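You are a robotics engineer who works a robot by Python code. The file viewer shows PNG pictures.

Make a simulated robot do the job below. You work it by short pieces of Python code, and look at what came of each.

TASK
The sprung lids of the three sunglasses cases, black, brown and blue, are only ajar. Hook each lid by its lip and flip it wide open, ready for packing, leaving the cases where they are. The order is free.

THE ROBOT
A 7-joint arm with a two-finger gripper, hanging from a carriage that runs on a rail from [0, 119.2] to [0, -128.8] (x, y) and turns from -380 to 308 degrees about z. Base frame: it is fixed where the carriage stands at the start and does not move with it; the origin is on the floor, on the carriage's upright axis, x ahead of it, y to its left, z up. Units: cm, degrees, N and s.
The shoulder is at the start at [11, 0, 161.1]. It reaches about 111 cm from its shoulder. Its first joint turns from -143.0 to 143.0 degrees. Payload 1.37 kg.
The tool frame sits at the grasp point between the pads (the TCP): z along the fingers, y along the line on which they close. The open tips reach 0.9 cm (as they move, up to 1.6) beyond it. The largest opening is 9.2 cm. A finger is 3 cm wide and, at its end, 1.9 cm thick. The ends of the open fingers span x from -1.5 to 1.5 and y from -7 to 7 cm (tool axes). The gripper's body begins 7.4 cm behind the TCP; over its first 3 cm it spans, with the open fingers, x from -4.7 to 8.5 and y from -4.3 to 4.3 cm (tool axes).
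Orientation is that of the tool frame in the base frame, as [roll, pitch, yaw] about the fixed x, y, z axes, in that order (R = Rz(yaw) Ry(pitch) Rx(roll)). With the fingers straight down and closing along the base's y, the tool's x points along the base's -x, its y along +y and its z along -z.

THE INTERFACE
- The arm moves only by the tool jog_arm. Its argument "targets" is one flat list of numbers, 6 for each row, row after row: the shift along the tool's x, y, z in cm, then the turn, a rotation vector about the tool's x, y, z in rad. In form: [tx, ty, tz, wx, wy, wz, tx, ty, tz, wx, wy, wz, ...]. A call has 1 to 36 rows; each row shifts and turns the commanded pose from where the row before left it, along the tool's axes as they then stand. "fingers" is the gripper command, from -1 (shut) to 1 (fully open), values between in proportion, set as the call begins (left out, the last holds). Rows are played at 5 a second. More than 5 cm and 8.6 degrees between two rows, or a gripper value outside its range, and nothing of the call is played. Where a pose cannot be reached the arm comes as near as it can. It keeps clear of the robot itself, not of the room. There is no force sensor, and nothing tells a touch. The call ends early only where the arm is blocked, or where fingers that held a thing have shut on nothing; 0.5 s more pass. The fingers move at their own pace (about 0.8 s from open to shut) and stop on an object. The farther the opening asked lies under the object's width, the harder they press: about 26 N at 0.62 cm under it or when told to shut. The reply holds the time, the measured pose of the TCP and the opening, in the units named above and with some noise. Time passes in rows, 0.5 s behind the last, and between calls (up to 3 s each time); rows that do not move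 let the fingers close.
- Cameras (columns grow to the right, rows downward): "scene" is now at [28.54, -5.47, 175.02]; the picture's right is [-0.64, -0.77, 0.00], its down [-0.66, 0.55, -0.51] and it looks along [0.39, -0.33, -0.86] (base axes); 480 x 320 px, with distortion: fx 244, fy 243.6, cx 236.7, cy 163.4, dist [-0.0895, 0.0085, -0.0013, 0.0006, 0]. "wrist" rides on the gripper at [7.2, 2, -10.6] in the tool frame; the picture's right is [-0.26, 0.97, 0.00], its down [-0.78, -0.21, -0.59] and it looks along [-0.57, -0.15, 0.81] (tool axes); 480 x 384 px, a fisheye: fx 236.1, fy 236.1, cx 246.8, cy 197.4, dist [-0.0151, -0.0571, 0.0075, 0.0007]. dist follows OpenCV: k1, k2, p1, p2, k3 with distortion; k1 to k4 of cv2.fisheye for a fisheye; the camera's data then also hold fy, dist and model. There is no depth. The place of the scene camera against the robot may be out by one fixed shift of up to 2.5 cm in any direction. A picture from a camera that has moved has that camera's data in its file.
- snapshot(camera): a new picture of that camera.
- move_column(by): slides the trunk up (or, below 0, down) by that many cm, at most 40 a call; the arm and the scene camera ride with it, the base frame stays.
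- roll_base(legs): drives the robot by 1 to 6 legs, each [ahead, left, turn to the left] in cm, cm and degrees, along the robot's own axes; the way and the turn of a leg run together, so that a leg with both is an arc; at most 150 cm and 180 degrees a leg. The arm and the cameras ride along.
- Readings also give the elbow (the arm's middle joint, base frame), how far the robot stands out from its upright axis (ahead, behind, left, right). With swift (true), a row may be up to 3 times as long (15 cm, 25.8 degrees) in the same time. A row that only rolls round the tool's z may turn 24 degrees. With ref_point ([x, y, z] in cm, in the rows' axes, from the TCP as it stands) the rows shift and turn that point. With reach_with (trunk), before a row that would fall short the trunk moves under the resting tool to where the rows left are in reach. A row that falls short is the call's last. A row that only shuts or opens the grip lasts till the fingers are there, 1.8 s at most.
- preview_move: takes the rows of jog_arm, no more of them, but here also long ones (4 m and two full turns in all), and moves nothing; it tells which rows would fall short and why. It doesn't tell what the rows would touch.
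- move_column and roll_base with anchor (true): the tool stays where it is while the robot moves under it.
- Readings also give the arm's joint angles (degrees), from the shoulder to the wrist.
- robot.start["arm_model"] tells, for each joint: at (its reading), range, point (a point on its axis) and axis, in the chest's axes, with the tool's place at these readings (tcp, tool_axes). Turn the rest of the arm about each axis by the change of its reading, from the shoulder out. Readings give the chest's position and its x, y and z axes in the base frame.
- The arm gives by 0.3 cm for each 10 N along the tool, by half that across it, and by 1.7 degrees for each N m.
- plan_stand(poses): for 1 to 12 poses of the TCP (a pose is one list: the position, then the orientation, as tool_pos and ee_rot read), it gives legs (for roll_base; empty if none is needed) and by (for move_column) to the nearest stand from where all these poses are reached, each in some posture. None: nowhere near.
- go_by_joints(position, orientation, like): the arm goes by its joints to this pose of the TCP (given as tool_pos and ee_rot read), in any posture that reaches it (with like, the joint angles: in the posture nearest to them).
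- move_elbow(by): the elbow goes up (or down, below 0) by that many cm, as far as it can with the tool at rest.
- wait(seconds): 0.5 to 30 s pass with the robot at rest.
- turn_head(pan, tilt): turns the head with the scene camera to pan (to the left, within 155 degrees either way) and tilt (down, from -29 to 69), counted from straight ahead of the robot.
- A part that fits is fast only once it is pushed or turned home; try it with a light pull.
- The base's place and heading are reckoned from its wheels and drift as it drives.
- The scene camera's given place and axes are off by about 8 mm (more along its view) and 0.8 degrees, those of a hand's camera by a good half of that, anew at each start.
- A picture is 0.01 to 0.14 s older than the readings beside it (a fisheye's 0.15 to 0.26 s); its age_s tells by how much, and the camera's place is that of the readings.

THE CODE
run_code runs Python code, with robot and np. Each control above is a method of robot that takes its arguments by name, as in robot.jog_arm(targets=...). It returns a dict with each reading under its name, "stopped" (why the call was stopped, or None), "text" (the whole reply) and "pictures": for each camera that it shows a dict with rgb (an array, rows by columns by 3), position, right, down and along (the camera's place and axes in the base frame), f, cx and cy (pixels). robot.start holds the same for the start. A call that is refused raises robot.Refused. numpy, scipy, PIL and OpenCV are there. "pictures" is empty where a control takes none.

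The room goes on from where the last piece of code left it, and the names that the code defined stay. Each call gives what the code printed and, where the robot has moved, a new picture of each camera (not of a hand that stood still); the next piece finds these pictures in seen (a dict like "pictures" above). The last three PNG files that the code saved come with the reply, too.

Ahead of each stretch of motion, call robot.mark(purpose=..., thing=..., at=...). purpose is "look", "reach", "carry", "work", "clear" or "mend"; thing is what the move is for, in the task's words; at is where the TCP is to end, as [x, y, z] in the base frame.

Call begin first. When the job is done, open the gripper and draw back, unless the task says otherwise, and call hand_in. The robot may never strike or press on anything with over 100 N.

Request:
begin()

```text
The code runs in /workdir/runs/start0.
t: 0.0
tool_pos: [41.63, -52.04, 106.34]
ee_rot: [-180.0, 0.0, 180.0]
opening: 9.16
joint angles: [15.3, 37.4, 35.0, -10.8, -25.1, -19.1, -69.7]
elbow: [35.44, -35.82, 146.58]
trunk travel left (down, up): [-44.2, 13.9]
robot x, y, heading: [0.15, -0.26, -0.2]
stands out: [47.4, 14.0, 10.0, 59.1]
chest position: [0.06, -0.01, 152.59]
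chest axes: [[1.0, 0.0, 0.0], [0.0, 1.0, 0.0], [0.0, 0.0, 1.0]]
head pan, tilt: [-39.9, 59.4]
at 0 s; pictures: scene, wrist
```

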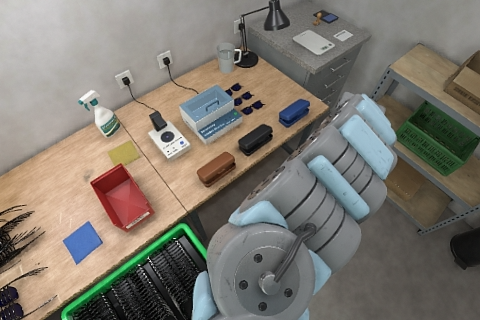

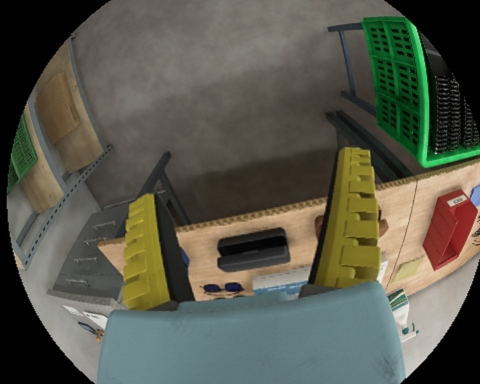

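```python
import cv2, json
from PIL import Image
s=robot.start
print({k:v for k,v in s.items() if k not in('pictures',)})
for k,p in s['pictures'].items():
    print(k,{a:b for a,b in p.items() if a!='rgb'})
def save(p,name,box=None,sc=3):
    im=p['rgb'] if isinstance(p,dict) else p
    if box: im=im[box[1]:box[3],box[0]:box[2]]
    im=cv2.resize(np.ascontiguousarray(im),None,fx=sc,fy=sc,interpolation=cv2.INTER_CUBIC)
    Image.fromarray(im).save(name)
save(s['pictures']['scene'],'a.png',(160,60,340,210),7)
save(s['pictures']['wrist'],'b.png',(160,190,400,310),5)
save(s['pictures']['scene'],'c.png',None,3)
```

```text
{'stopped': None, 'text': 't: 0.0\ntool_pos: [41.63, -52.04, 106.34]\nee_rot: [-180.0, 0.0, 180.0]\nopening: 9.16\njoint angles: [15.3, 37.4, 35.0, -10.8, -25.1, -19.1, -69.7]\nelbow: [35.44, -35.82, 146.58]\ntrunk travel left (down, up): [-44.2, 13.9]\nrobot x, y, heading: [0.15, -0.26, -0.2]\nstands out: [47.4, 14.0, 10.0, 59.1]\nchest position: [0.06, -0.01, 152.59]\nchest axes: [[1.0, 0.0, 0.0], [0.0, 1.0, 0.0], [0.0, 0.0, 1.0]]\nhead pan, tilt: [-39.9, 59.4]', 't': 0.0, 'tool_pos': [41.63, -52.04, 106.34], 'ee_rot': [-180.0, 0.0, 180.0], 'opening': 9.16, 'joint angles': [15.3, 37.4, 35.0, -10.8, -25.1, -19.1, -69.7], 'elbow': [35.44, -35.82, 146.58], 'trunk travel left (down, up)': [-44.2, 13.9], 'robot x, y, heading': [0.15, -0.26, -0.2], 'stands out': [47.4, 14.0, 10.0, 59.1], 'chest position': [0.06, -0.01, 152.59], 'chest axes': [[1.0, 0.0, 0.0], [0.0, 1.0, 0.0], [0.0, 0.0, 1.0]], 'head pan, tilt': [-39.9, 59.4], 'arm_model': {'at': [15.27, 37.43, 35.04, -10.82, -25.08, -19.1, -69.69], 'range': [[-141.0, 141.0], [-24.0, 37.0], [-36.0, 36.0], [-17.0, 37.0], [-164.0, 164.0], [-39.0, 39.0], [-172.0, 172.0]], 'point': [[11.0, 0.0, 8.5], [21.35, -2.82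, -7.19], [31.38, -9.62, -2.49], [35.56, -35.72, -6.07], [37.55, -41.1, -9.75], [41.57, -51.95, -24.84], [41.57, -51.95, -30.84]], 'axis': [[0.0, 0.0, -1.0], [-0.79, -2.8941, 0.0], [0.7322, -0.1999, -1.8504], [-3.7154, -0.3987, -1.4272], [0.2921, -0.7893, -0.54], [-2.8135, -1.0413, -0.0001], [0.0001, -0.0001, -1.0]], 'slides': [False, False, False, False, False, False, False], 'tcp': [41.57, -51.96, -46.14], 'tool_axes': [[-1.0, -0.0001, -0.0001], [-0.0001, 1.0, -0.0001], [0.0001, -0.0001, -1.0]]}}
scene {'position': array([ 28.54,  -5.47, 175.02]), 'right': array([-0.6416, -0.767 ,  0.    ]), 'down': array([-0.6605,  0.5525, -0.5084]), 'along': array([ 0.39  , -0.3262, -0.8611]), 'f': 244.0, 'cx': 236.7, 'cy': 163.4, 'fy': 243.6, 'dist': array([-0.0895,  0.0085, -0.0013,  0.0006,  0.    ]), 'model': 'radial', 'age_s': 0.025}
wrist {'position': array([ 34.63, -49.99, 117.02]), 'right': array([2.624e-01, 9.650e-01, 5.000e-04]), 'down': array([ 0.7802, -0.2125,  0.5883]), 'along': array([ 0.5679, -0.1539, -0.8087]), 'f': 236.1, 'cx': 246.8, 'cy': 197.4, 'fy': 236.1, 'dist': array([-0.0151, -0.0571,  0.0075,  0.0007]), 'model': 'fisheye', 'age_s': 0.255}
at 0 s; pictures: a.png, b.png, c.png
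```

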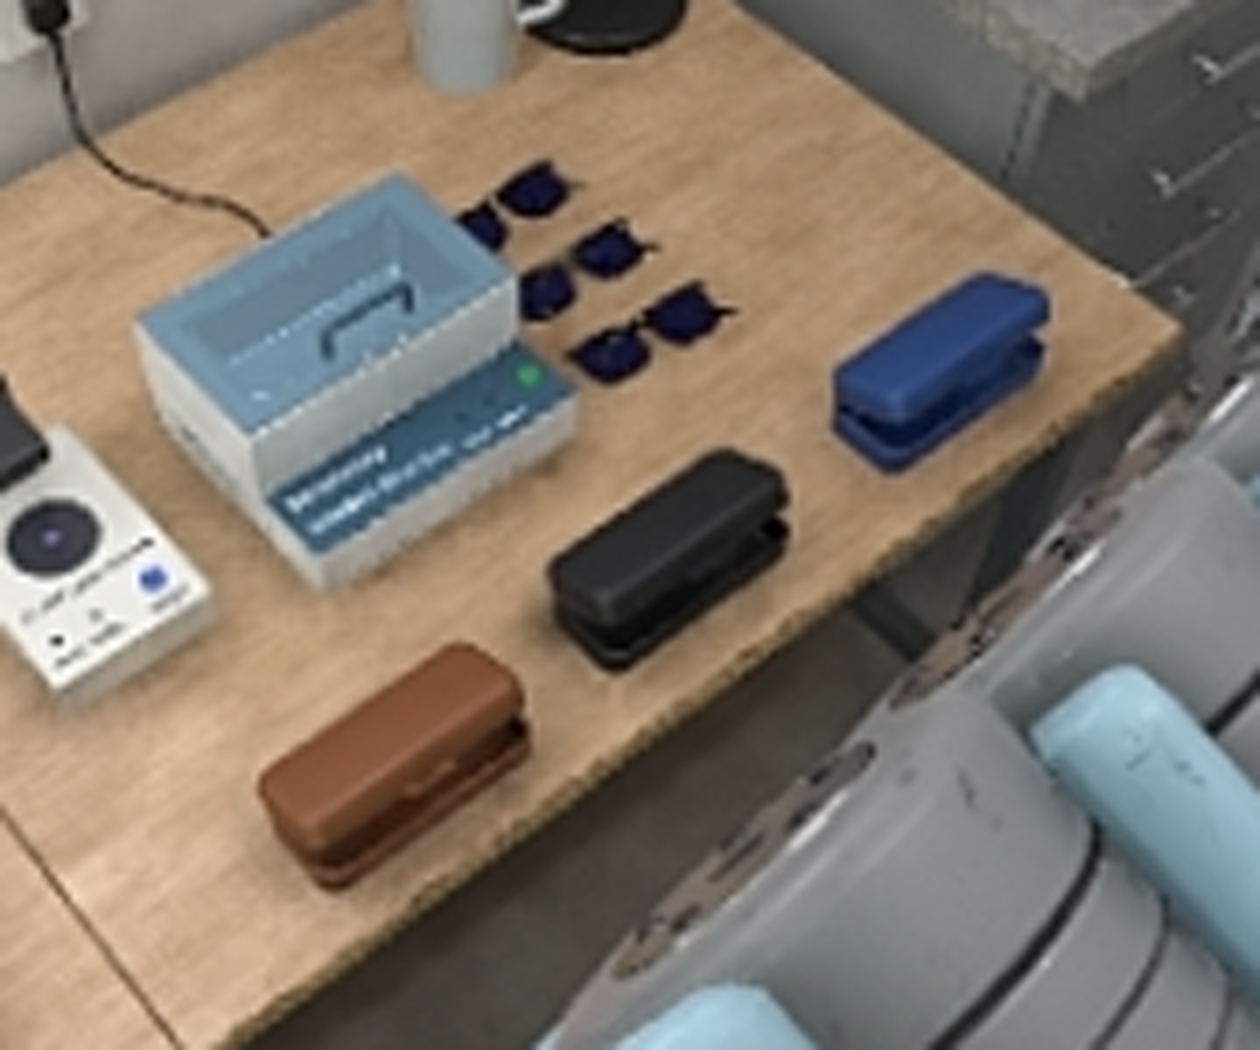

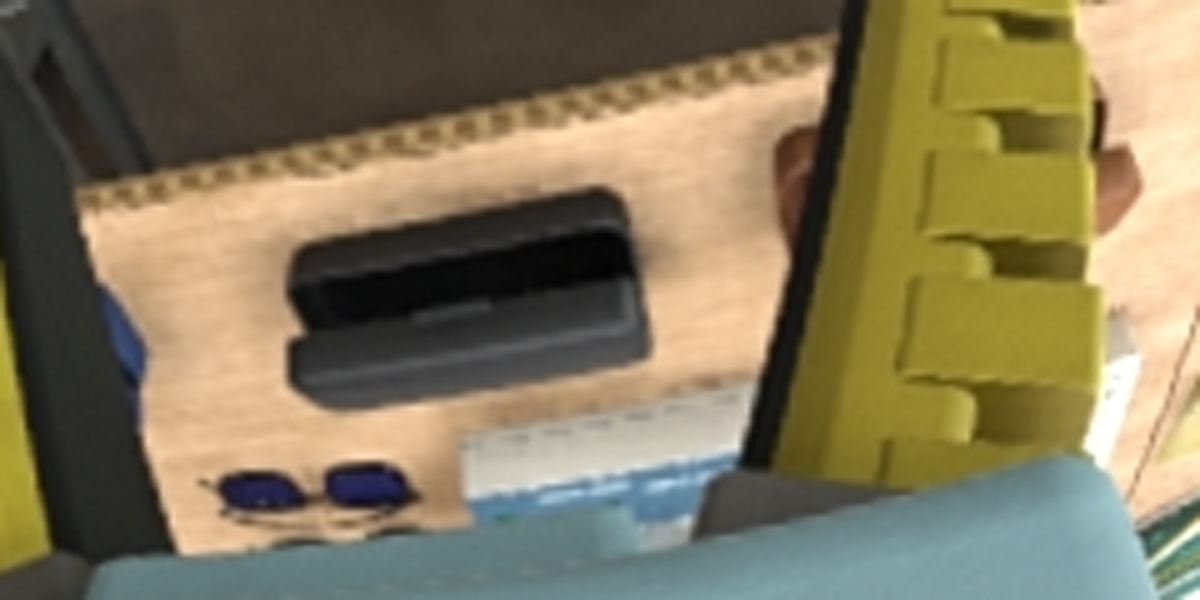

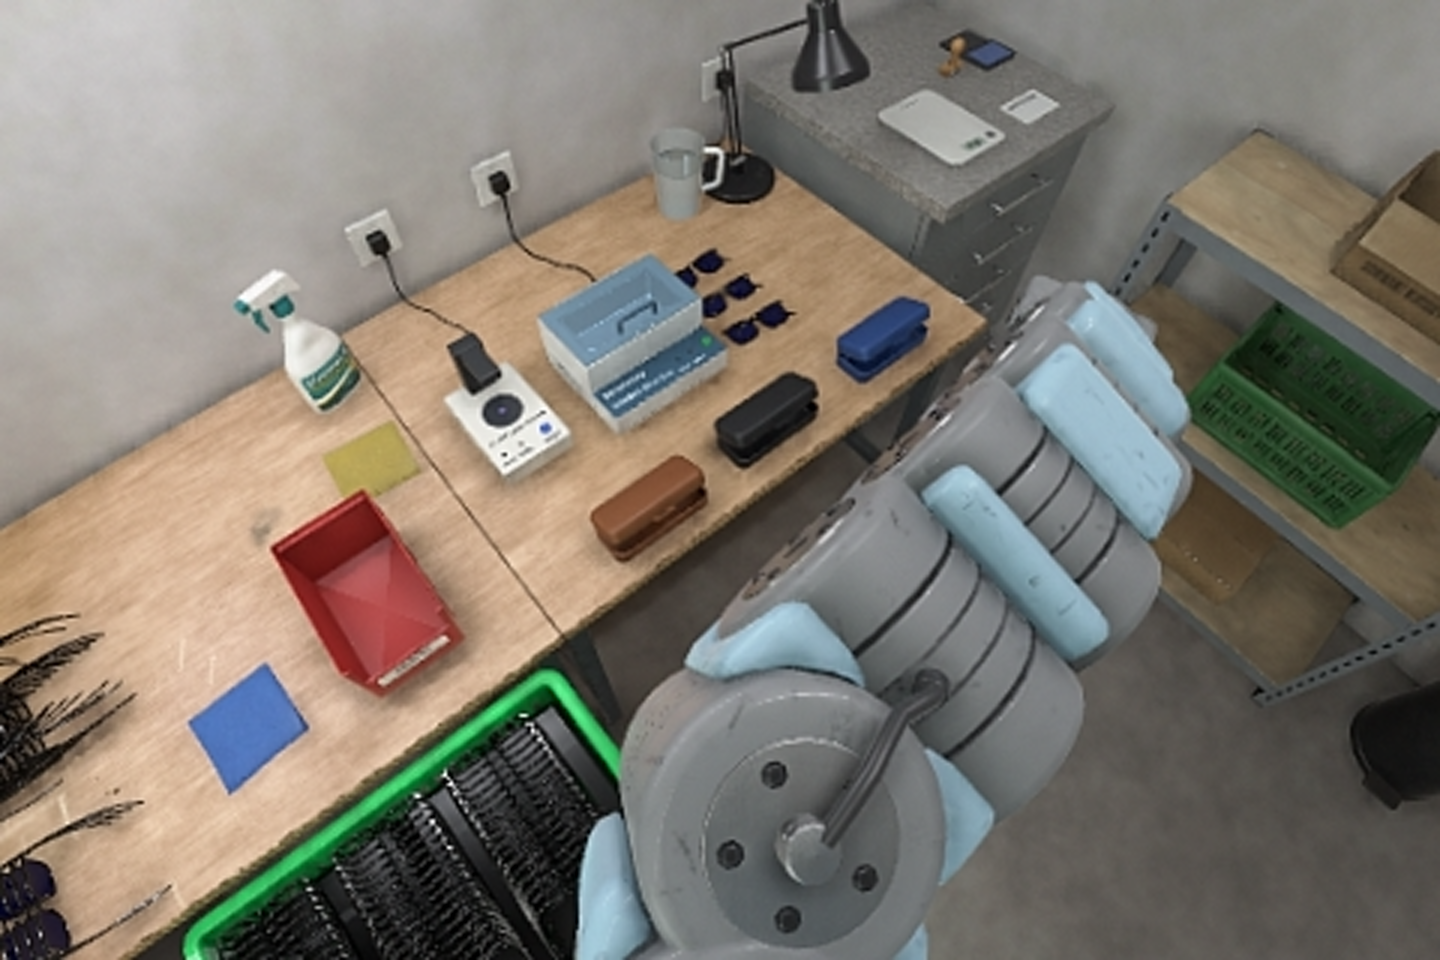

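```python
from scipy.spatial.transform import Rotation as Rot
def K(p): return np.array([[p['f'],0,p['cx']],[0,p['fy'],p['cy']],[0,0,1.]])
def CR(p):
    M=np.array([p['right'],p['down'],p['along']]).T
    u,_,vt=np.linalg.svd(M); return u@vt
def ray(p,uv):
    a=np.array([[uv]],float)
    if p['model']=='fisheye': n=cv2.fisheye.undistortPoints(a,K(p),np.array(p['dist']))[0,0]
    else: n=cv2.undistortPoints(a,K(p),np.array(p['dist']))[0,0]
    d=CR(p)@np.array([n[0],n[1],1]); return d/np.linalg.norm(d)
def proj(p,P):
    P=np.atleast_2d(np.array(P,float)); Q=(P-p['position'])@CR(p)
    if p['model']=='fisheye':
        r=np.hypot(Q[:,0],Q[:,1]); th=np.arctan2(r,Q[:,2]); k=p['dist']
        td=th*(1+k[0]*th**2+k[1]*th**4+k[2]*th**6+k[3]*th**8)
        return np.c_[p['f']*td*Q[:,0]/r+p['cx'],p['fy']*td*Q[:,1]/r+p['cy']]
    return cv2.projectPoints(Q,np.zeros(3),np.zeros(3),K(p),np.array(p['dist']))[0][:,0]
def onz(p,uv,z):
    d=ray(p,uv); return p['position']+d*(z-p['position'][2])/d[2]
def tri(obs):
    A=np.zeros((3,3));b=np.zeros(3)
    for p,uv in obs:
        d=ray(p,uv);M=np.eye(3)-np.outer(d,d);A+=M;b+=M@p['position']
    X=np.linalg.solve(A,b)
    return X.round(2),[round(float(np.linalg.norm(np.cross(X-p['position'],ray(p,uv)))),2) for p,uv in obs]
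def avg(cam,n=8):
    ims=[];
    for i in range(n):
        p=robot.snapshot(camera=cam)['pictures'][cam]; ims.append(p['rgb'].astype(float))
    p=dict(p); p['rgb']=np.mean(ims,0).round().astype(np.uint8); p['flt']=np.mean(ims,0); return p
def gam(im,g=0.55): return (255*(np.array(im,float)/255)**g).clip(0,255).astype(np.uint8)
S0=avg('scene');W0=avg('wrist')
print(S0['position'],W0['position'],W0['along'])
def Z(uv,box,sc): return ((uv[0]+.5)/sc-.5+box[0],(uv[1]+.5)/sc-.5+box[1])
bs=(160,60,340,210);bw=(160,190,400,310)
for n,a,b in [('table corner',(1181,324),(80,212)),('lens1',(685,314),(262,490)),('lens2',(612,355),(368,485)),('green',(528,375),(506,519)),('box corner',(575,395),(466,498)),('lip',(695,568),(452,311))]:
    print(n,tri([(S0,Z(a,bs,7)),(W0,Z(b,bw,5))]))
save(gam(S0['flt']),'a.png',(188,90,318,195),10)
save(gam(W0['flt']),'b.png',(200,210,310,290),10)
save(W0,'c.png',None,3)
```

```text
[ 28.54  -5.47 175.02] [ 34.63 -49.99 117.02] [ 0.5679 -0.1539 -0.8087]
table corner (array([ 50.9 , -64.7 , 107.11]), [7.68, 7.68])
lens1 (array([ 96.17, -77.88,  74.99]), [0.85, 0.85])
lens2 (array([ 96.7 , -70.6 ,  75.06]), [1.02, 1.02])
green (array([ 96.42, -61.67,  79.25]), [0.95, 0.95])
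box corner (array([ 92.48, -63.06,  79.64]), [1.13, 1.13])
lip (array([ 75.44, -59.37,  79.62]), [1.35, 1.35])
at 0 s; pictures: a.png, b.png, c.png
```

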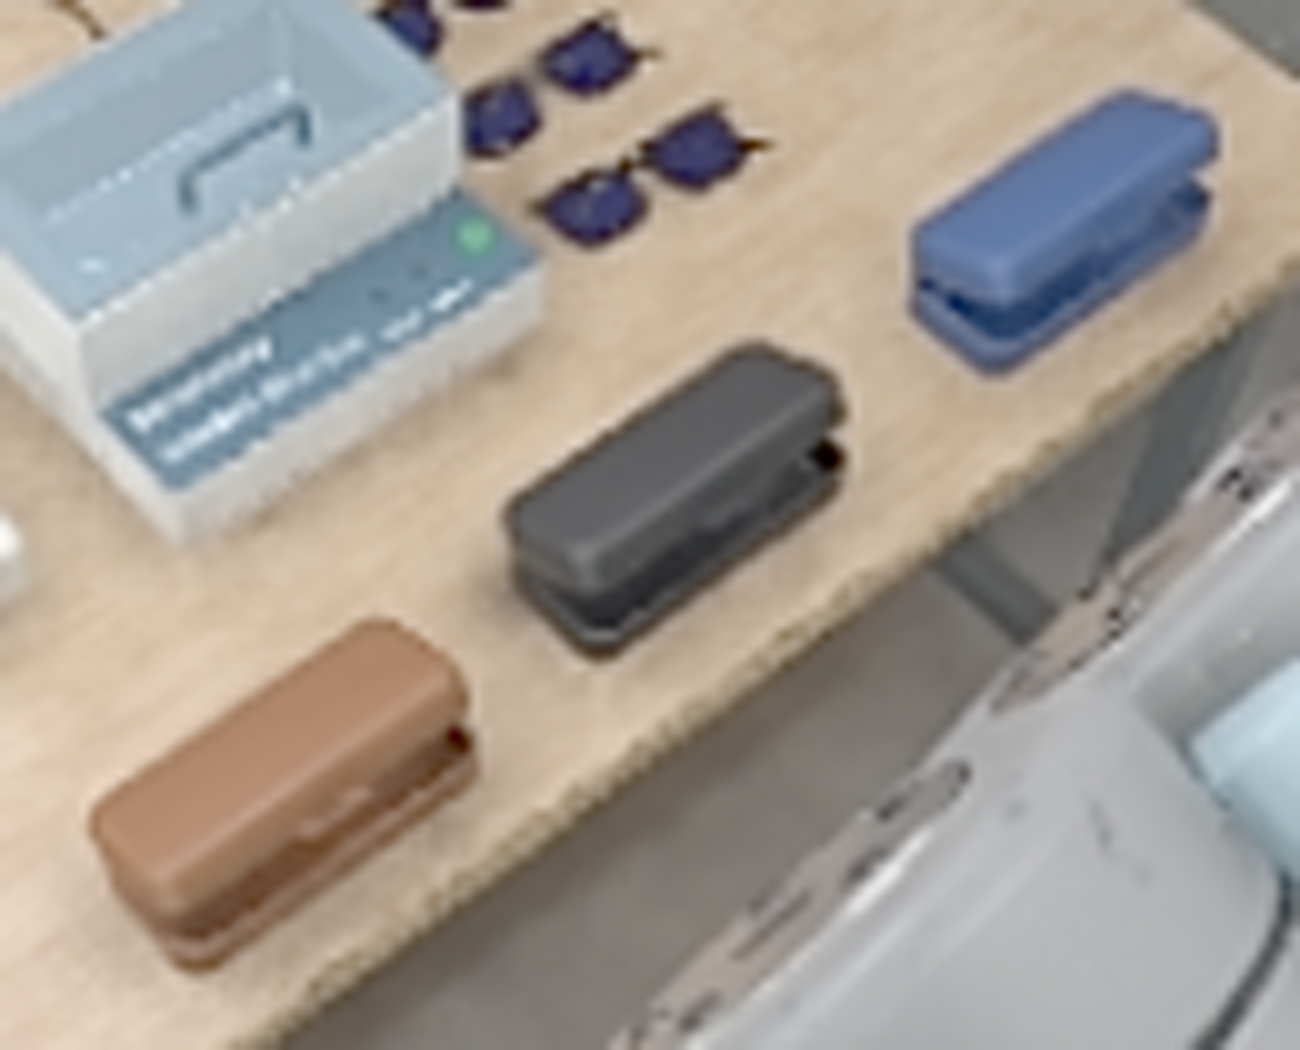

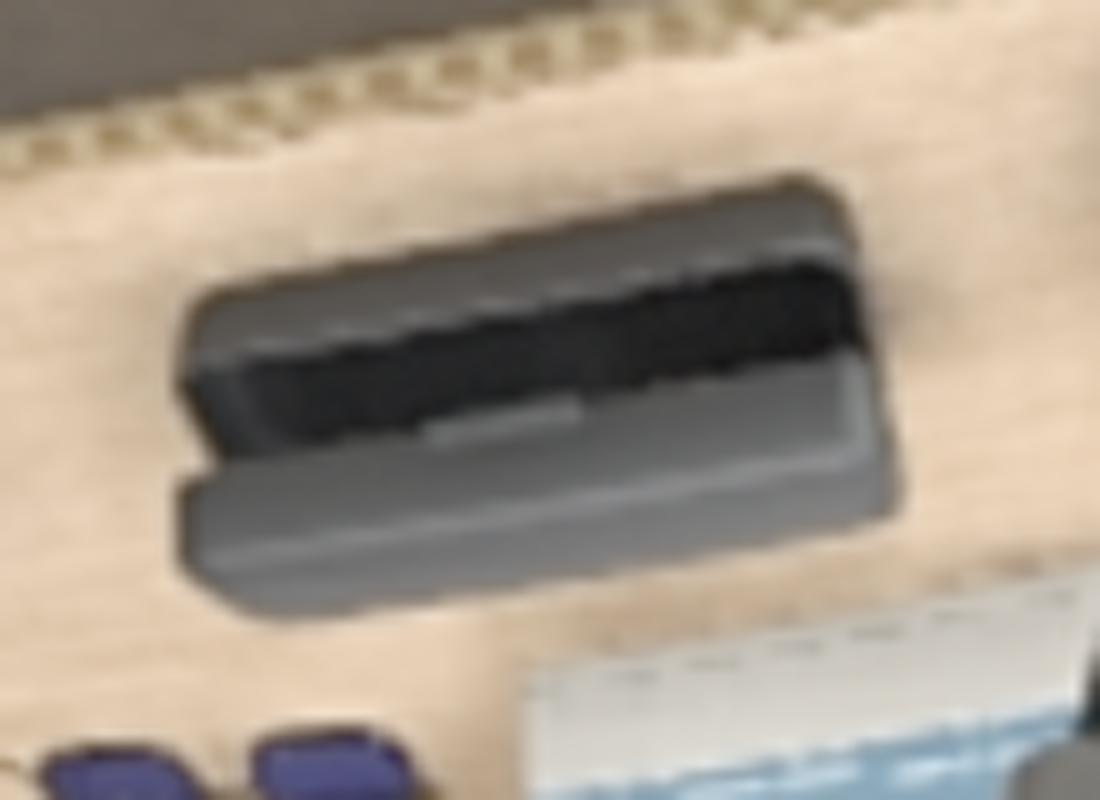

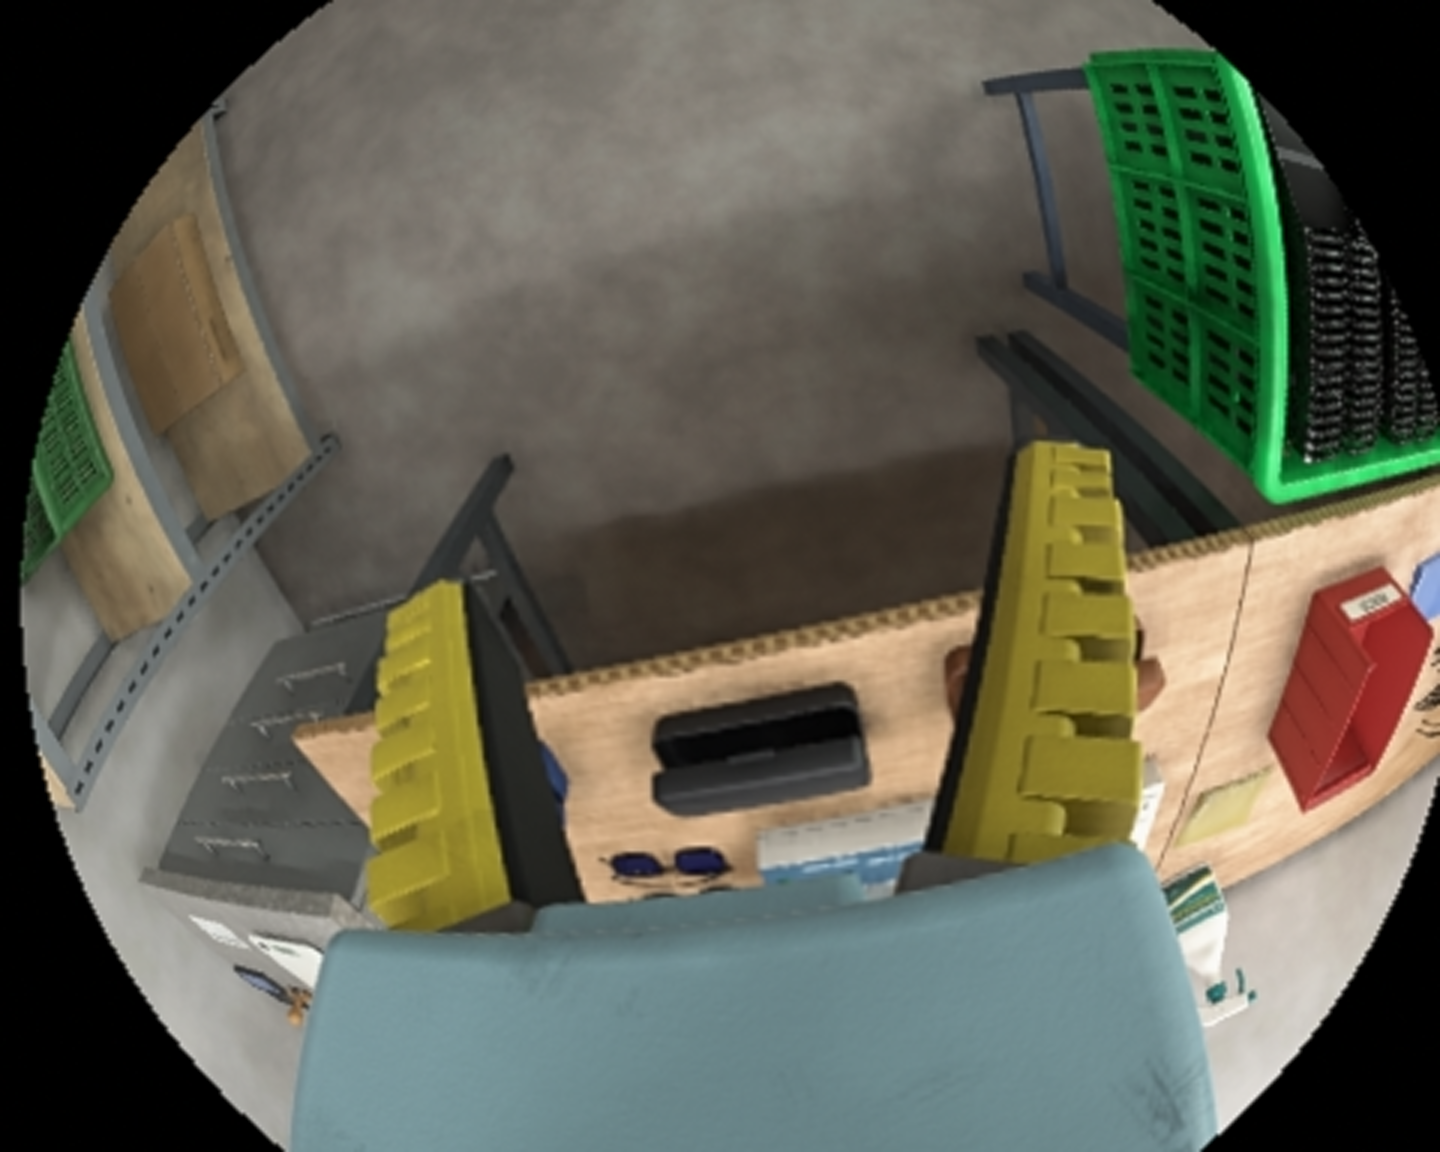

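```python
b0=(0,0,0,0)
for n,a,b in [('table corner',Z((1181,324),bs,7),Z((293,737),b0,3)),('seam',Z((562,632),b0,3),Z((1251,541),b0,3)),('redlabel',Z((415,660),b0,3),Z((1371,604),b0,3)),('cab corner',Z((945,211),b0,3),Z((333,897),b0,3))]:
    print(n,tri([(S0,a),(W0,b)]))
bs2=(188,90,318,195);bw2=(200,210,310,290)
for n,uv,z in [('brown lip',(337,815),79.6),('black lip',(718,515),79.6),('blue lip',(1113,240),79.6),('brown FL bot',(195,970),74),('black FL',(598,660),74),('blue FL',(992,375),74),('brown FR',(478,770),74),('black FR',(845,478),74),('blue FR',(1210,225),74),('cleaner FL',(185,545),74),('cleaner FR',(545,315),74),('edge',(240,1045),74),('edge',(1295,255),74)]:
    print(n,onz(S0,Z(uv,bs2,10),z).round(1))
for n,uv,z in [('lipL',(425,437),79.6),('lipR',(582,408),79.6),('FL bot',(800,172),74),('FR bot',(215,292),74),('edge',(0,175),74),('edge',(880,0),74),('cleaner',(527,672),74)]:
    print(n,onz(W0,Z(uv,bw2,10),z).round(1))
```

```text
table corner (array([  68.47, -105.95,   76.99]), [0.75, 0.75])
seam (array([ 70.92, -12.27,  73.37]), [0.72, 0.72])
redlabel (array([78.91,  6.01, 78.45]), [1.22, 1.22])
cab corner (array([  89.15, -115.61,   83.47]), [0.43, 0.43])
brown lip [ 73.1 -33.8  79.6]
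black lip [ 74.4 -58.   79.6]
blue lip [ 74.1 -85.9  79.6]
brown FL bot [ 73.5 -25.5  74. ]
black FL [ 74.4 -50.6  74. ]
blue FL [ 74.5 -78.5  74. ]
brown FR [ 73.4 -42.1  74. ]
black FR [ 74.6 -67.7  74. ]
blue FR [ 74.1 -95.7  74. ]
cleaner FL [ 93.  -39.2  74. ]
cleaner FR [ 92.7 -62.9  74. ]
edge [ 69.3 -24.8  74. ]
edge [ 69.6 -97.7  74. ]
lipL [ 76.8 -62.6  79.6]
lipR [ 76.7 -58.7  79.6]
FL bot [ 75.8 -52.6  74. ]
FR bot [ 76.  -68.2  74. ]
edge [ 70.7 -72.2  74. ]
edge [ 70.8 -49.8  74. ]
cleaner [ 95.1 -64.6  74. ]
at 0 s; pictures: none, as the robot has not moved
```

```python
def Rtool(phi,yaw=0):
    f=np.radians(phi)
    z=np.array([np.cos(f),0,-np.sin(f)]);y=np.array([0,1.,0]);x=np.cross(y,z)
    return Rot.from_euler('z',yaw,degrees=True).as_matrix()@np.array([x,y,z]).T
def eul(R): return Rot.from_matrix(R).as_euler('xyz',degrees=True)
def RR(e): return Rot.from_euler('xyz',e,degrees=True).as_matrix()
for phi in (35,45,55):
    poses=[]
    for y in (-36,-61,-88):
        for x,z in ((68,86),(76,78),(83,84)):
            poses.append([x,y,z]+list(eul(Rtool(phi))))
    r=robot.plan_stand(poses=[[float(v) for v in p] for p in poses]); print(phi,r)
# finger geometry in tool frame
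T0=np.array(s['tool_pos']);R0=RR(s['ee_rot'])
def ontool_y(p,uv,y,T,R):
    d=R.T@ray(p,uv);o=R.T@(p['position']-T); return o+d*(y-o[1])/d[1]
print(R0.T@(W0['position']-T0))
for uv,y in [((463,582),-4.58),((527,685),-4.58),((585,900),-4.58),((512,900),-4.58),((1017,450),4.58),((925,850),4.58)]:
    print(uv,ontool_y(W0,Z(uv,b0,3),y,T0,R0).round(2))
save(gam(W0['flt']),'a.png',(110,180,210,320),7)
save(gam(W0['flt']),'b.png',(290,135,400,300),6)
```

```text
35 {'stopped': None, 'text': 'legs: [[0.0, -45.0, 0.0]]\nby: -40.0', 'legs': [[0.0, -45.0, 0.0]], 'by': -40.0, 'pictures': {}}
45 {'stopped': None, 'text': 'legs: [[0.01, -52.49, 0.0]]\nby: -40.0', 'legs': [[0.01, -52.49, 0.0]], 'by': -40.0, 'pictures': {}}
55 {'stopped': None, 'text': 'legs: [[0.01, -52.49, 0.0]]\nby: -40.0', 'legs': [[0.01, -52.49, 0.0]], 'by': -40.0, 'pictures': {}}
[  7.     2.05 -10.68]
(463, 582) [ 1.65 -4.58 -0.85]
(527, 685) [-1.05 -4.58 -0.74]
(585, 900) [-4.88 -4.58 -3.49]
(512, 900) [-2.28 -4.58 -4.99]
(1017, 450) [ 2.66  4.58 -2.68]
(925, 850) [-66.12   4.58  34.02]
at 0 s; pictures: scene, wrist, a.png, b.png
```

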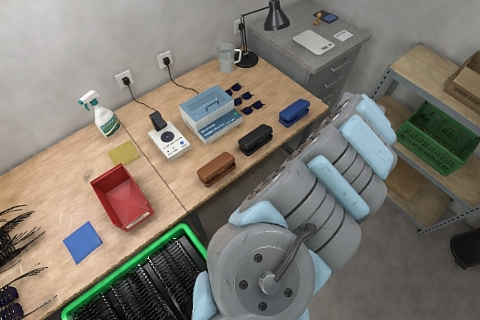

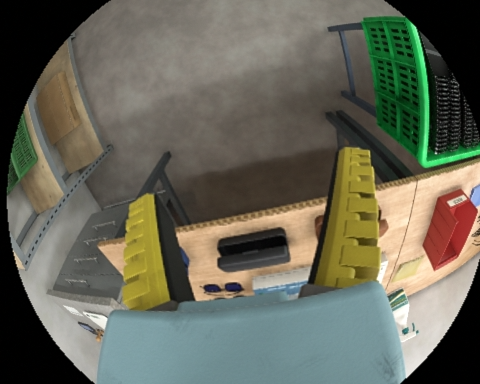

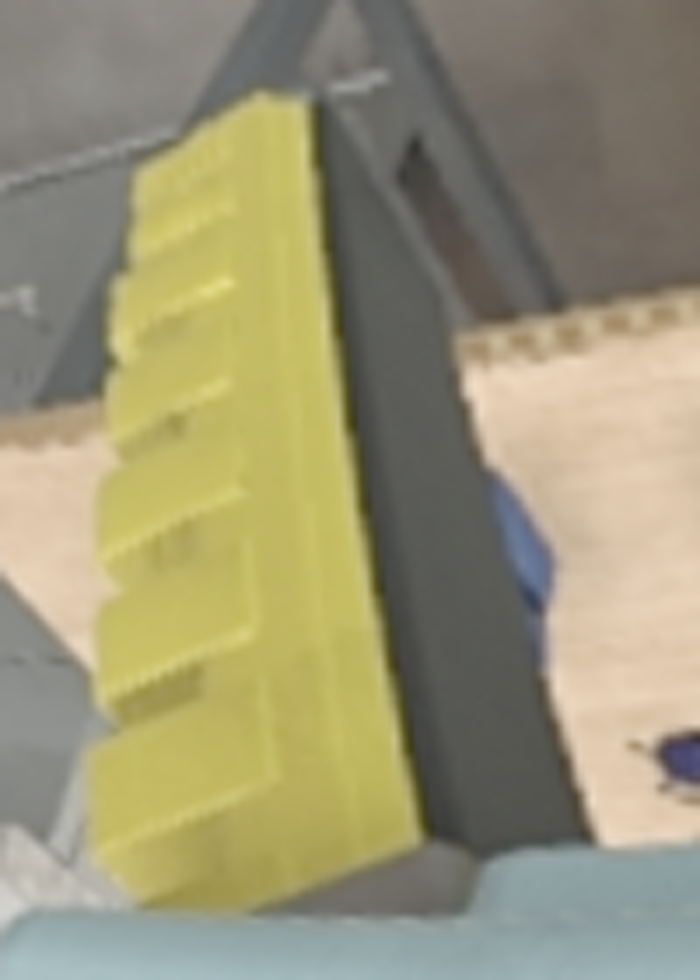

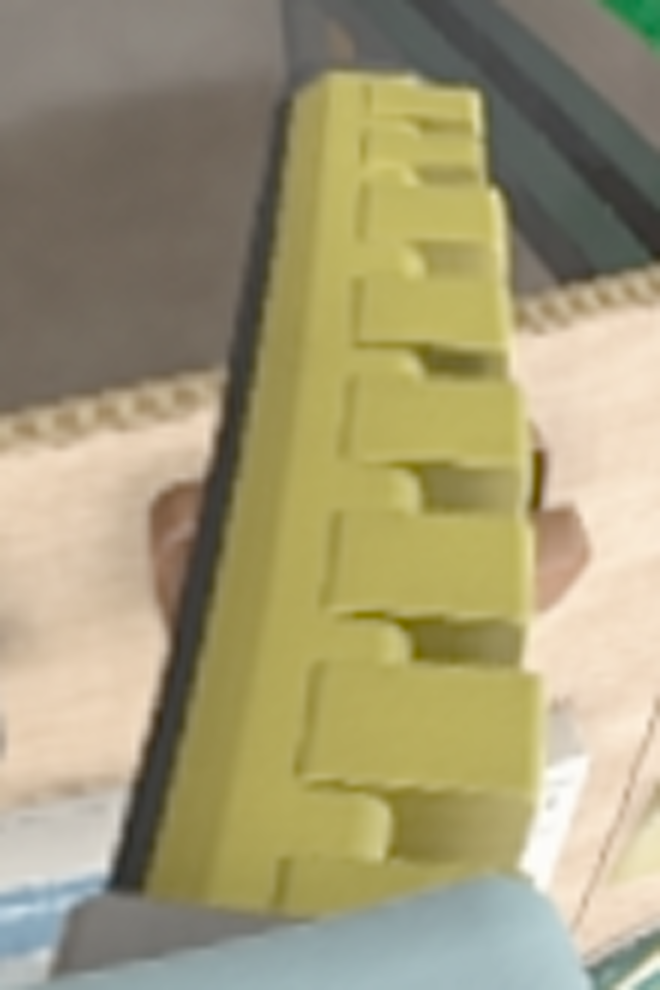

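```python
from scipy.optimize import least_squares
am=s['arm_model'];q0=np.array(am['at']);rng=np.array(am['range'])
def fk(q,pts=False):
    R=np.eye(3);t=np.zeros(3);P=[]
    for i in range(7):
        p=np.array(am['point'][i]);a=np.array(am['axis'][i])
        P.append(R@p+t)
        Ri=Rot.from_rotvec(a*np.radians(q[i]-q0[i])).as_matrix()
        t=t+R@(p-Ri@p);R=R@Ri
    T=R@np.array(am['tcp'])+t;Rt=R@np.array(am['tool_axes']).T
    return (T,Rt,np.array(P)) if pts else (T,Rt)
def ik(T,R,chest,qi,w=0.02):
    mid=rng.mean(1);half=(rng[:,1]-rng[:,0])/2
    def f(q):
        t,r=fk(q);return np.r_[t+chest-T,30*Rot.from_matrix(r@R.T).as_rotvec(),w*((q-mid)/half)**3*10]
    r=least_squares(f,np.clip(qi,rng[:,0]+.01,rng[:,1]-.01),bounds=(rng[:,0],rng[:,1]))
    return r.x,np.linalg.norm(r.fun[:6])
seeds=[q0,np.array([0,10,0,10,0,0,0.]),np.array([30,20,30,5,-30,-10,-30.]),np.array([0,30,0,-5,0,-10,0.])]
def best(T,R,chest):
    o=[ik(np.array(T,float),R,np.array(chest,float),q) for q in seeds];o.sort(key=lambda a:round(a[1],1));return o[0]
for cy in (-30,-45,-55):
  for dz in (-15,-25,-40):
    print('chest',cy,dz)
    for T in ([68,-36,86],[83,-36,84],[76,-61,78],[76,-88,78],[83,-88,84]):
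        q,e=best(T,Rtool(45),[0,cy,152.6+dz]);print('   ',T,q.round(0),round(e,2))
for cy in (0,-25,-52):
    q,e=best(T0,R0,[0,cy,152.6]);print(cy,q.round(0),round(e,2))
```

```text
chest -30 -15
    [68, -36, 86] [ 25.   7. -18.  23. -17. -24. -26.] 0.0
    [83, -36, 84] [-15.  14.  13.  16.  17. -20.   3.] 0.0
    [76, -61, 78] [ 18.  16.   9.  10.  40. -17. -42.] 0.0
    [76, -88, 78] [ 38.  23.   7.  -0.  50. -14. -77.] 10.45
    [83, -88, 84] [ 35.  25.   7.   0.  44. -15. -67.] 11.79
chest -30 -25
    [68, -36, 86] [ 24.   9. -23.  27. -28. -30. -30.] 0.0
    [83, -36, 84] [ 24.  16. -18.  17. -19. -25.  -9.] 0.0
    [76, -61, 78] [  -9.   30.   34.  -12.   74.  -13. -118.] 0.01
    [76, -88, 78] [ 39.  26.   7.  -0.  45. -17. -71.] 6.22
    [83, -88, 84] [ 35.  28.   7.   0.  40. -17. -62.] 8.36
chest -30 -40
    [68, -36, 86] [ 21.  16. -30.  29. -50. -38. -33.] 0.0
    [83, -36, 84] [ 28.  20. -23.  19. -25. -32.  -8.] 0.0
    [76, -61, 78] [  8.  18.  20.  19.  46. -30. -14.] 0.0
    [76, -88, 78] [ 40.  30.   7.   0.  38. -21. -62.] 2.2
    [83, -88, 84] [ 36.  32.   7.   0.  34. -21. -54.] 5.54
chest -45 -15
    [68, -36, 86] [  2.   7. -18.  23. -33. -23.  -4.] 0.0
    [83, -36, 84] [-31.  14.  12.  15.   4. -21.  21.] 0.0
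    [76, -61, 78] [ -2.  11.  11.  16.  27. -18. -11.] 0.0
    [76, -88, 78] [ 31.  22.   7.  -0.  55. -14. -77.] 2.2
    [83, -88, 84] [ 27.  24.   7.   0.  45. -14. -63.] 3.63
chest -45 -25
    [68, -36, 86] [  1.  10. -23.  26. -43. -29. -12.] 0.0
    [83, -36, 84] [-56.  35.  34. -13. -63.  -1.  44.] 0.01
    [76, -61, 78] [ -5.  11.  16.  20.  31. -24.  -1.] 0.0
    [76, -88, 78] [ 27.  20.  10.   9.  42. -21. -49.] 0.0
    [83, -88, 84] [ 28.  26.   7.   2.  37. -18. -52.] 0.0
chest -45 -40
    [68, -36, 86] [ -1.  17. -28.  29. -62. -36. -21.] 0.0
    [83, -36, 84] [ 11.  21. -23.  19. -35. -32.   4.] 0.0
    [76, -61, 78] [ -6.  15.  23.  24.  42. -31.   8.] 0.0
    [76, -88, 78] [  2.  37.  32.  -9.  30. -17. -85.] 0.01
    [83, -88, 84] [ 44.  28.  -6.   8.  22. -26. -30.] 0.0
chest -55 -15
    [68, -36, 86] [-10.   9. -17.  21. -44. -23.  14.] 0.0
    [83, -36, 84] [-51.  28.  24. -10.  39.  -1. -34.] 0.0
    [76, -61, 78] [-14.  10.  12.  17.  15. -18.   7.] 0.0
    [76, -88, 78] [ 22.  17.   7.   9.  40. -17. -47.] 0.0
    [83, -88, 84] [ 20.  21.   7.   6.  36. -16. -44.] 0.0
chest -55 -25
    [68, -36, 86] [-11.  11. -22.  24. -51. -28.   3.] 0.0
    [83, -36, 84] [-46.  35.  26. -15.  35.   3. -47.] 0.0
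    [76, -61, 78] [-36.  34.  33. -17. -47.   6.  16.] 0.01
    [76, -88, 78] [  -7.   30.   33.  -11.   71.  -13. -114.] 0.01
    [83, -88, 84] [ 11.  20.  14.  12.  36. -23. -30.] 0.0
chest -55 -40
    [68, -36, 86] [-12.  18. -27.  26. -65. -35.  -7.] 0.0
    [83, -36, 84] [  1.  22. -21.  17. -39. -31.  14.] 0.0
    [76, -61, 78] [ 25.  15. -24.  23. -30. -32. -19.] 0.0
    [76, -88, 78] [ 10.  18.  20.  19.  46. -30. -17.] 0.0
    [83, -88, 84] [  7.  23.  18.  15.  37. -30. -22.] 0.0
0 [ 13.  37.  36. -10. -23. -20. -72.] 0.02
-25 [ 12.   7.  34.  27.  75. -39.   6.] 0.0
-52 [  9.   6. -34.  31. -82. -39. -46.] 0.0
at 0 s; pictures: none, as the robot has not moved
```

```python
PHI=40
qg=np.array([15,18,14,14,40,-24,-30.])
for T in ([64,-36,86.3],[75,-36,78.5],[80,-36,84],[83,-36,83]):
    q,e=ik(np.array(T,float),Rtool(PHI),np.array([0,0,132.6]),qg);print(T,q.round(1),round(e,3))
qA,_=ik(np.array([64,-36,86.3]),Rtool(PHI),np.array([0,0,132.6]),qg)
for a in np.linspace(0,1,6):
    t,r,P=fk(q0+(qA-q0)*a,True);print((t+[0,0,152.6]).round(1),r[:,2].round(2),(P[3]+[0,0,152.6]).round(0))
def rows_for(T,R,path):
    out=[]
    for T2,R2 in path:
        out+=list(R.T@(np.array(T2)-T))+list(Rot.from_matrix(R.T@R2).as_rotvec());T=np.array(T2,float);R=R2
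    return [float(v) for v in out]
print(robot.preview_move(targets=rows_for(T0,R0,[([64,-36,106.3],Rtool(PHI))]))['text'])
```

```text
[64, -36, 86.3] [ 23.6  11.4  17.6  20.6  55.1 -24.3 -26.1] 0.0
[75, -36, 78.5] [ 21.9  15.8  10.2  11.5  46.6 -18.7 -44.8] 0.0
[80, -36, 84] [ 18.9  18.4  10.8  10.9  42.5 -19.9 -40.2] 0.0
[83, -36, 83] [ 23.3  20.8   6.5   7.1  39.5 -17.4 -46. ] 0.0
[ 41.6 -52.  106.5] [ 0. -0. -1.] [ 36. -36. 147.]
[ 41.5 -63.2 107.6] [ 0.01 -0.26 -0.97] [ 37. -36. 141.]
[ 46.4 -69.1 109.6] [ 0.12 -0.46 -0.88] [ 37. -35. 134.]
[ 54.9 -66.8 109.9] [ 0.35 -0.51 -0.79] [ 35. -34. 127.]
[ 62.4 -55.1 107.9] [ 0.6  -0.35 -0.72] [ 31. -31. 119.]
[ 64.  -36.  106.3] [ 0.77 -0.   -0.64] [ 25. -26. 114.]
would fall short: row 1 (row 1: joint 2, 3 at its end (1 is at the shoulder); short by 26.4 cm and 48.0 degrees; another posture of the arm reaches the last pose; with reach_with the robot looks for a place from which the rows are in reach)
at 0 s; pictures: scene, wrist
```

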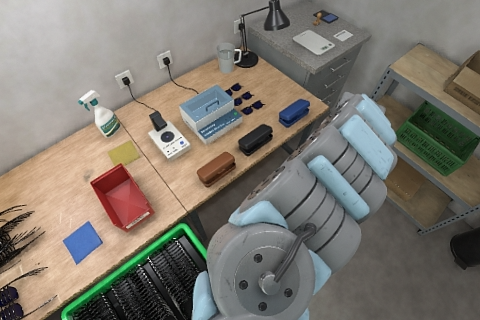

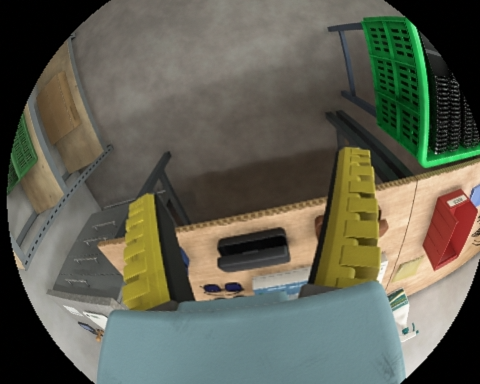

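```python
print('crate corner',tri([(S0,Z((552,675),b0,3)),(W0,Z((1275,495),b0,3))]))
TA=np.array([64,-36,106.3]);ch=np.array([0,0,152.6])
res=[]
rs=np.random.RandomState(0)
for k in range(60):
    qi=rs.uniform(rng[:,0],rng[:,1])*[.3,1,1,1,.6,1,.7]
    q,e=ik(TA,Rtool(PHI),ch,qi,w=0)
    if e>.05: continue
    P=np.array([fk(q0+(q-q0)*a)[0] for a in np.linspace(0,1,15)])
    res.append((np.linalg.norm(np.diff(P,axis=0),axis=1).sum(),q))
res.sort(key=lambda a:a[0])
for L,q in res[:25]: print(round(L,1),q.round(1),(fk(q,True)[2][3]+ch).round(0))
```

```text
crate corner (array([67.78, -7.67, 71.06]), [1.14, 1.14])
43.4 [-7.390e+01 -1.170e+01  2.810e+01 -1.000e-01  7.600e+00  1.130e+01
  1.016e+02] [ 32. -17. 128.]
43.5 [-60.2  -4.4  33.1  -2.2 -19.4  14.2 103.5] [ 34. -15. 125.]
43.6 [-58.8  -3.6  33.6  -2.4 -22.2  14.5 103.3] [ 34. -15. 125.]
43.7 [-50.9   2.2  36.   -3.5 -39.2  16.3  99.7] [ 36. -13. 124.]
43.8 [-75.9 -13.5  27.3   1.3  15.   10.   99. ] [ 32. -18. 130.]
43.8 [-75.7 -13.7  27.4   1.6  15.8   9.8  98.5] [ 32. -18. 130.]
44.8 [-69.9 -13.8  29.5   3.7  14.9   8.2  97.3] [ 31. -20. 131.]
48.2 [-62.9 -12.8  31.6   5.2   7.7   7.2  99.6] [ 30. -21. 131.]
51.6 [ -6.5   6.1  36.   13.5  92.1 -17.1 -36.4] [ 24. -27. 124.]
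51.6 [ -6.5   6.1  36.   13.5  92.1 -17.1 -36.4] [ 24. -27. 124.]
51.8 [ 67.1  34.  -29.4 -17.  -31.3   8.7  30.8] [ 42. -27. 143.]
52.1 [ -5.7   6.3  35.7  13.8  90.9 -17.2 -35.7] [ 24. -27. 124.]
52.1 [ -5.6   6.3  35.6  13.8  90.8 -17.2 -35.6] [ 24. -27. 123.]
52.7 [ -4.6   6.5  35.2  14.1  89.2 -17.4 -34.7] [ 24. -27. 123.]
52.7 [ -4.5   6.6  35.2  14.1  89.1 -17.5 -34.7] [ 24. -27. 123.]
52.8 [-56.9 -11.4  33.1   6.2  -1.8   6.7 103.8] [ 29. -22. 131.]
52.9 [ -4.2   6.6  35.1  14.2  88.7 -17.5 -34.4] [ 24. -27. 123.]
53.2 [ 69.2  33.9 -30.8 -16.5 -32.1   8.2  32.6] [ 41. -27. 143.]
55.1 [-54.1 -10.7  33.6   6.7  -7.2   6.6 106.4] [ 29. -22. 130.]
56.9 [  3.9   8.5  31.1  16.6  77.6 -19.3 -29.1] [ 24. -27. 120.]
57.8 [-51.   -9.7  34.    7.1 -13.8   6.5 109.7] [ 28. -22. 130.]
57.8 [  6.1   8.9  29.8  17.2  74.8 -19.9 -28.1] [ 24. -28. 119.]
57.9 [-50.9  -9.7  34.    7.1 -14.    6.5 109.8] [ 28. -22. 130.]
58.7 [ 77.5  33.5 -35.8 -14.2 -38.5   6.   40.8] [ 38. -27. 142.]
59.6 [ 11.1   9.8  26.8  18.4  69.  -21.1 -26.4] [ 24. -27. 118.]
at 0 s; pictures: none, as the robot has not moved
```

```python
robot.mark(purpose="reach",thing="lip of the brown case's lid",at=[64,-36,86.3])
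r=robot.go_by_joints(position=[64,-36,106.3],orientation=[float(v) for v in eul(Rtool(PHI))],like=[6.1,8.9,29.8,17.2,74.8,-19.9,-28.1])
print(r['text']);r1=r
W1=avg('wrist',4);S1=avg('scene',4)
if not r['stopped']:
    r=robot.move_column(by=-20);print(r['text']);r2=r
    W2=avg('wrist',6);S2=avg('scene',6)
    save(W1,'a.png',None,3);save(W2,'b.png',None,3);save(S2,'c.png',None,3)
```

```text
t: 6.4
tool_pos: [63.96, -36.03, 106.34]
ee_rot: [-179.9, 50.2, -180.0]
opening: 9.16
joint angles: [19.4, 5.4, 30.0, 21.0, 80.8, -19.2, -28.7]
elbow: [23.41, -27.62, 120.32]
trunk travel left (down, up): [-44.2, 13.9]
robot x, y, heading: [0.15, -0.26, -0.2]
stands out: [65.9, 14.0, 10.0, 43.1]
chest position: [0.05, -0.01, 152.64]
chest axes: [[1.0, 0.0, -0.0001], [0.0, 1.0, 0.0], [0.0001, 0.0, 1.0]]
head pan, tilt: [-39.9, 59.4]
t: 9.5
tool_pos: [64.01, -36.03, 86.32]
ee_rot: [180.0, 50.2, 179.9]
opening: 9.16
joint angles: [18.8, 5.3, 30.3, 20.9, 81.4, -19.1, -28.8]
elbow: [23.48, -27.88, 100.33]
trunk travel left (down, up): [-24.2, 33.9]
robot x, y, heading: [0.15, -0.26, -0.2]
stands out: [65.9, 14.0, 10.0, 43.1]
chest position: [-0.05, 0.12, 132.76]
chest axes: [[1.0, 0.0, -0.0001], [0.0, 1.0, 0.0], [0.0001, 0.0, 1.0]]
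head pan, tilt: [-39.9, 59.4]
at 9 s; pictures: scene, wrist, a.png, b.png, c.png
```

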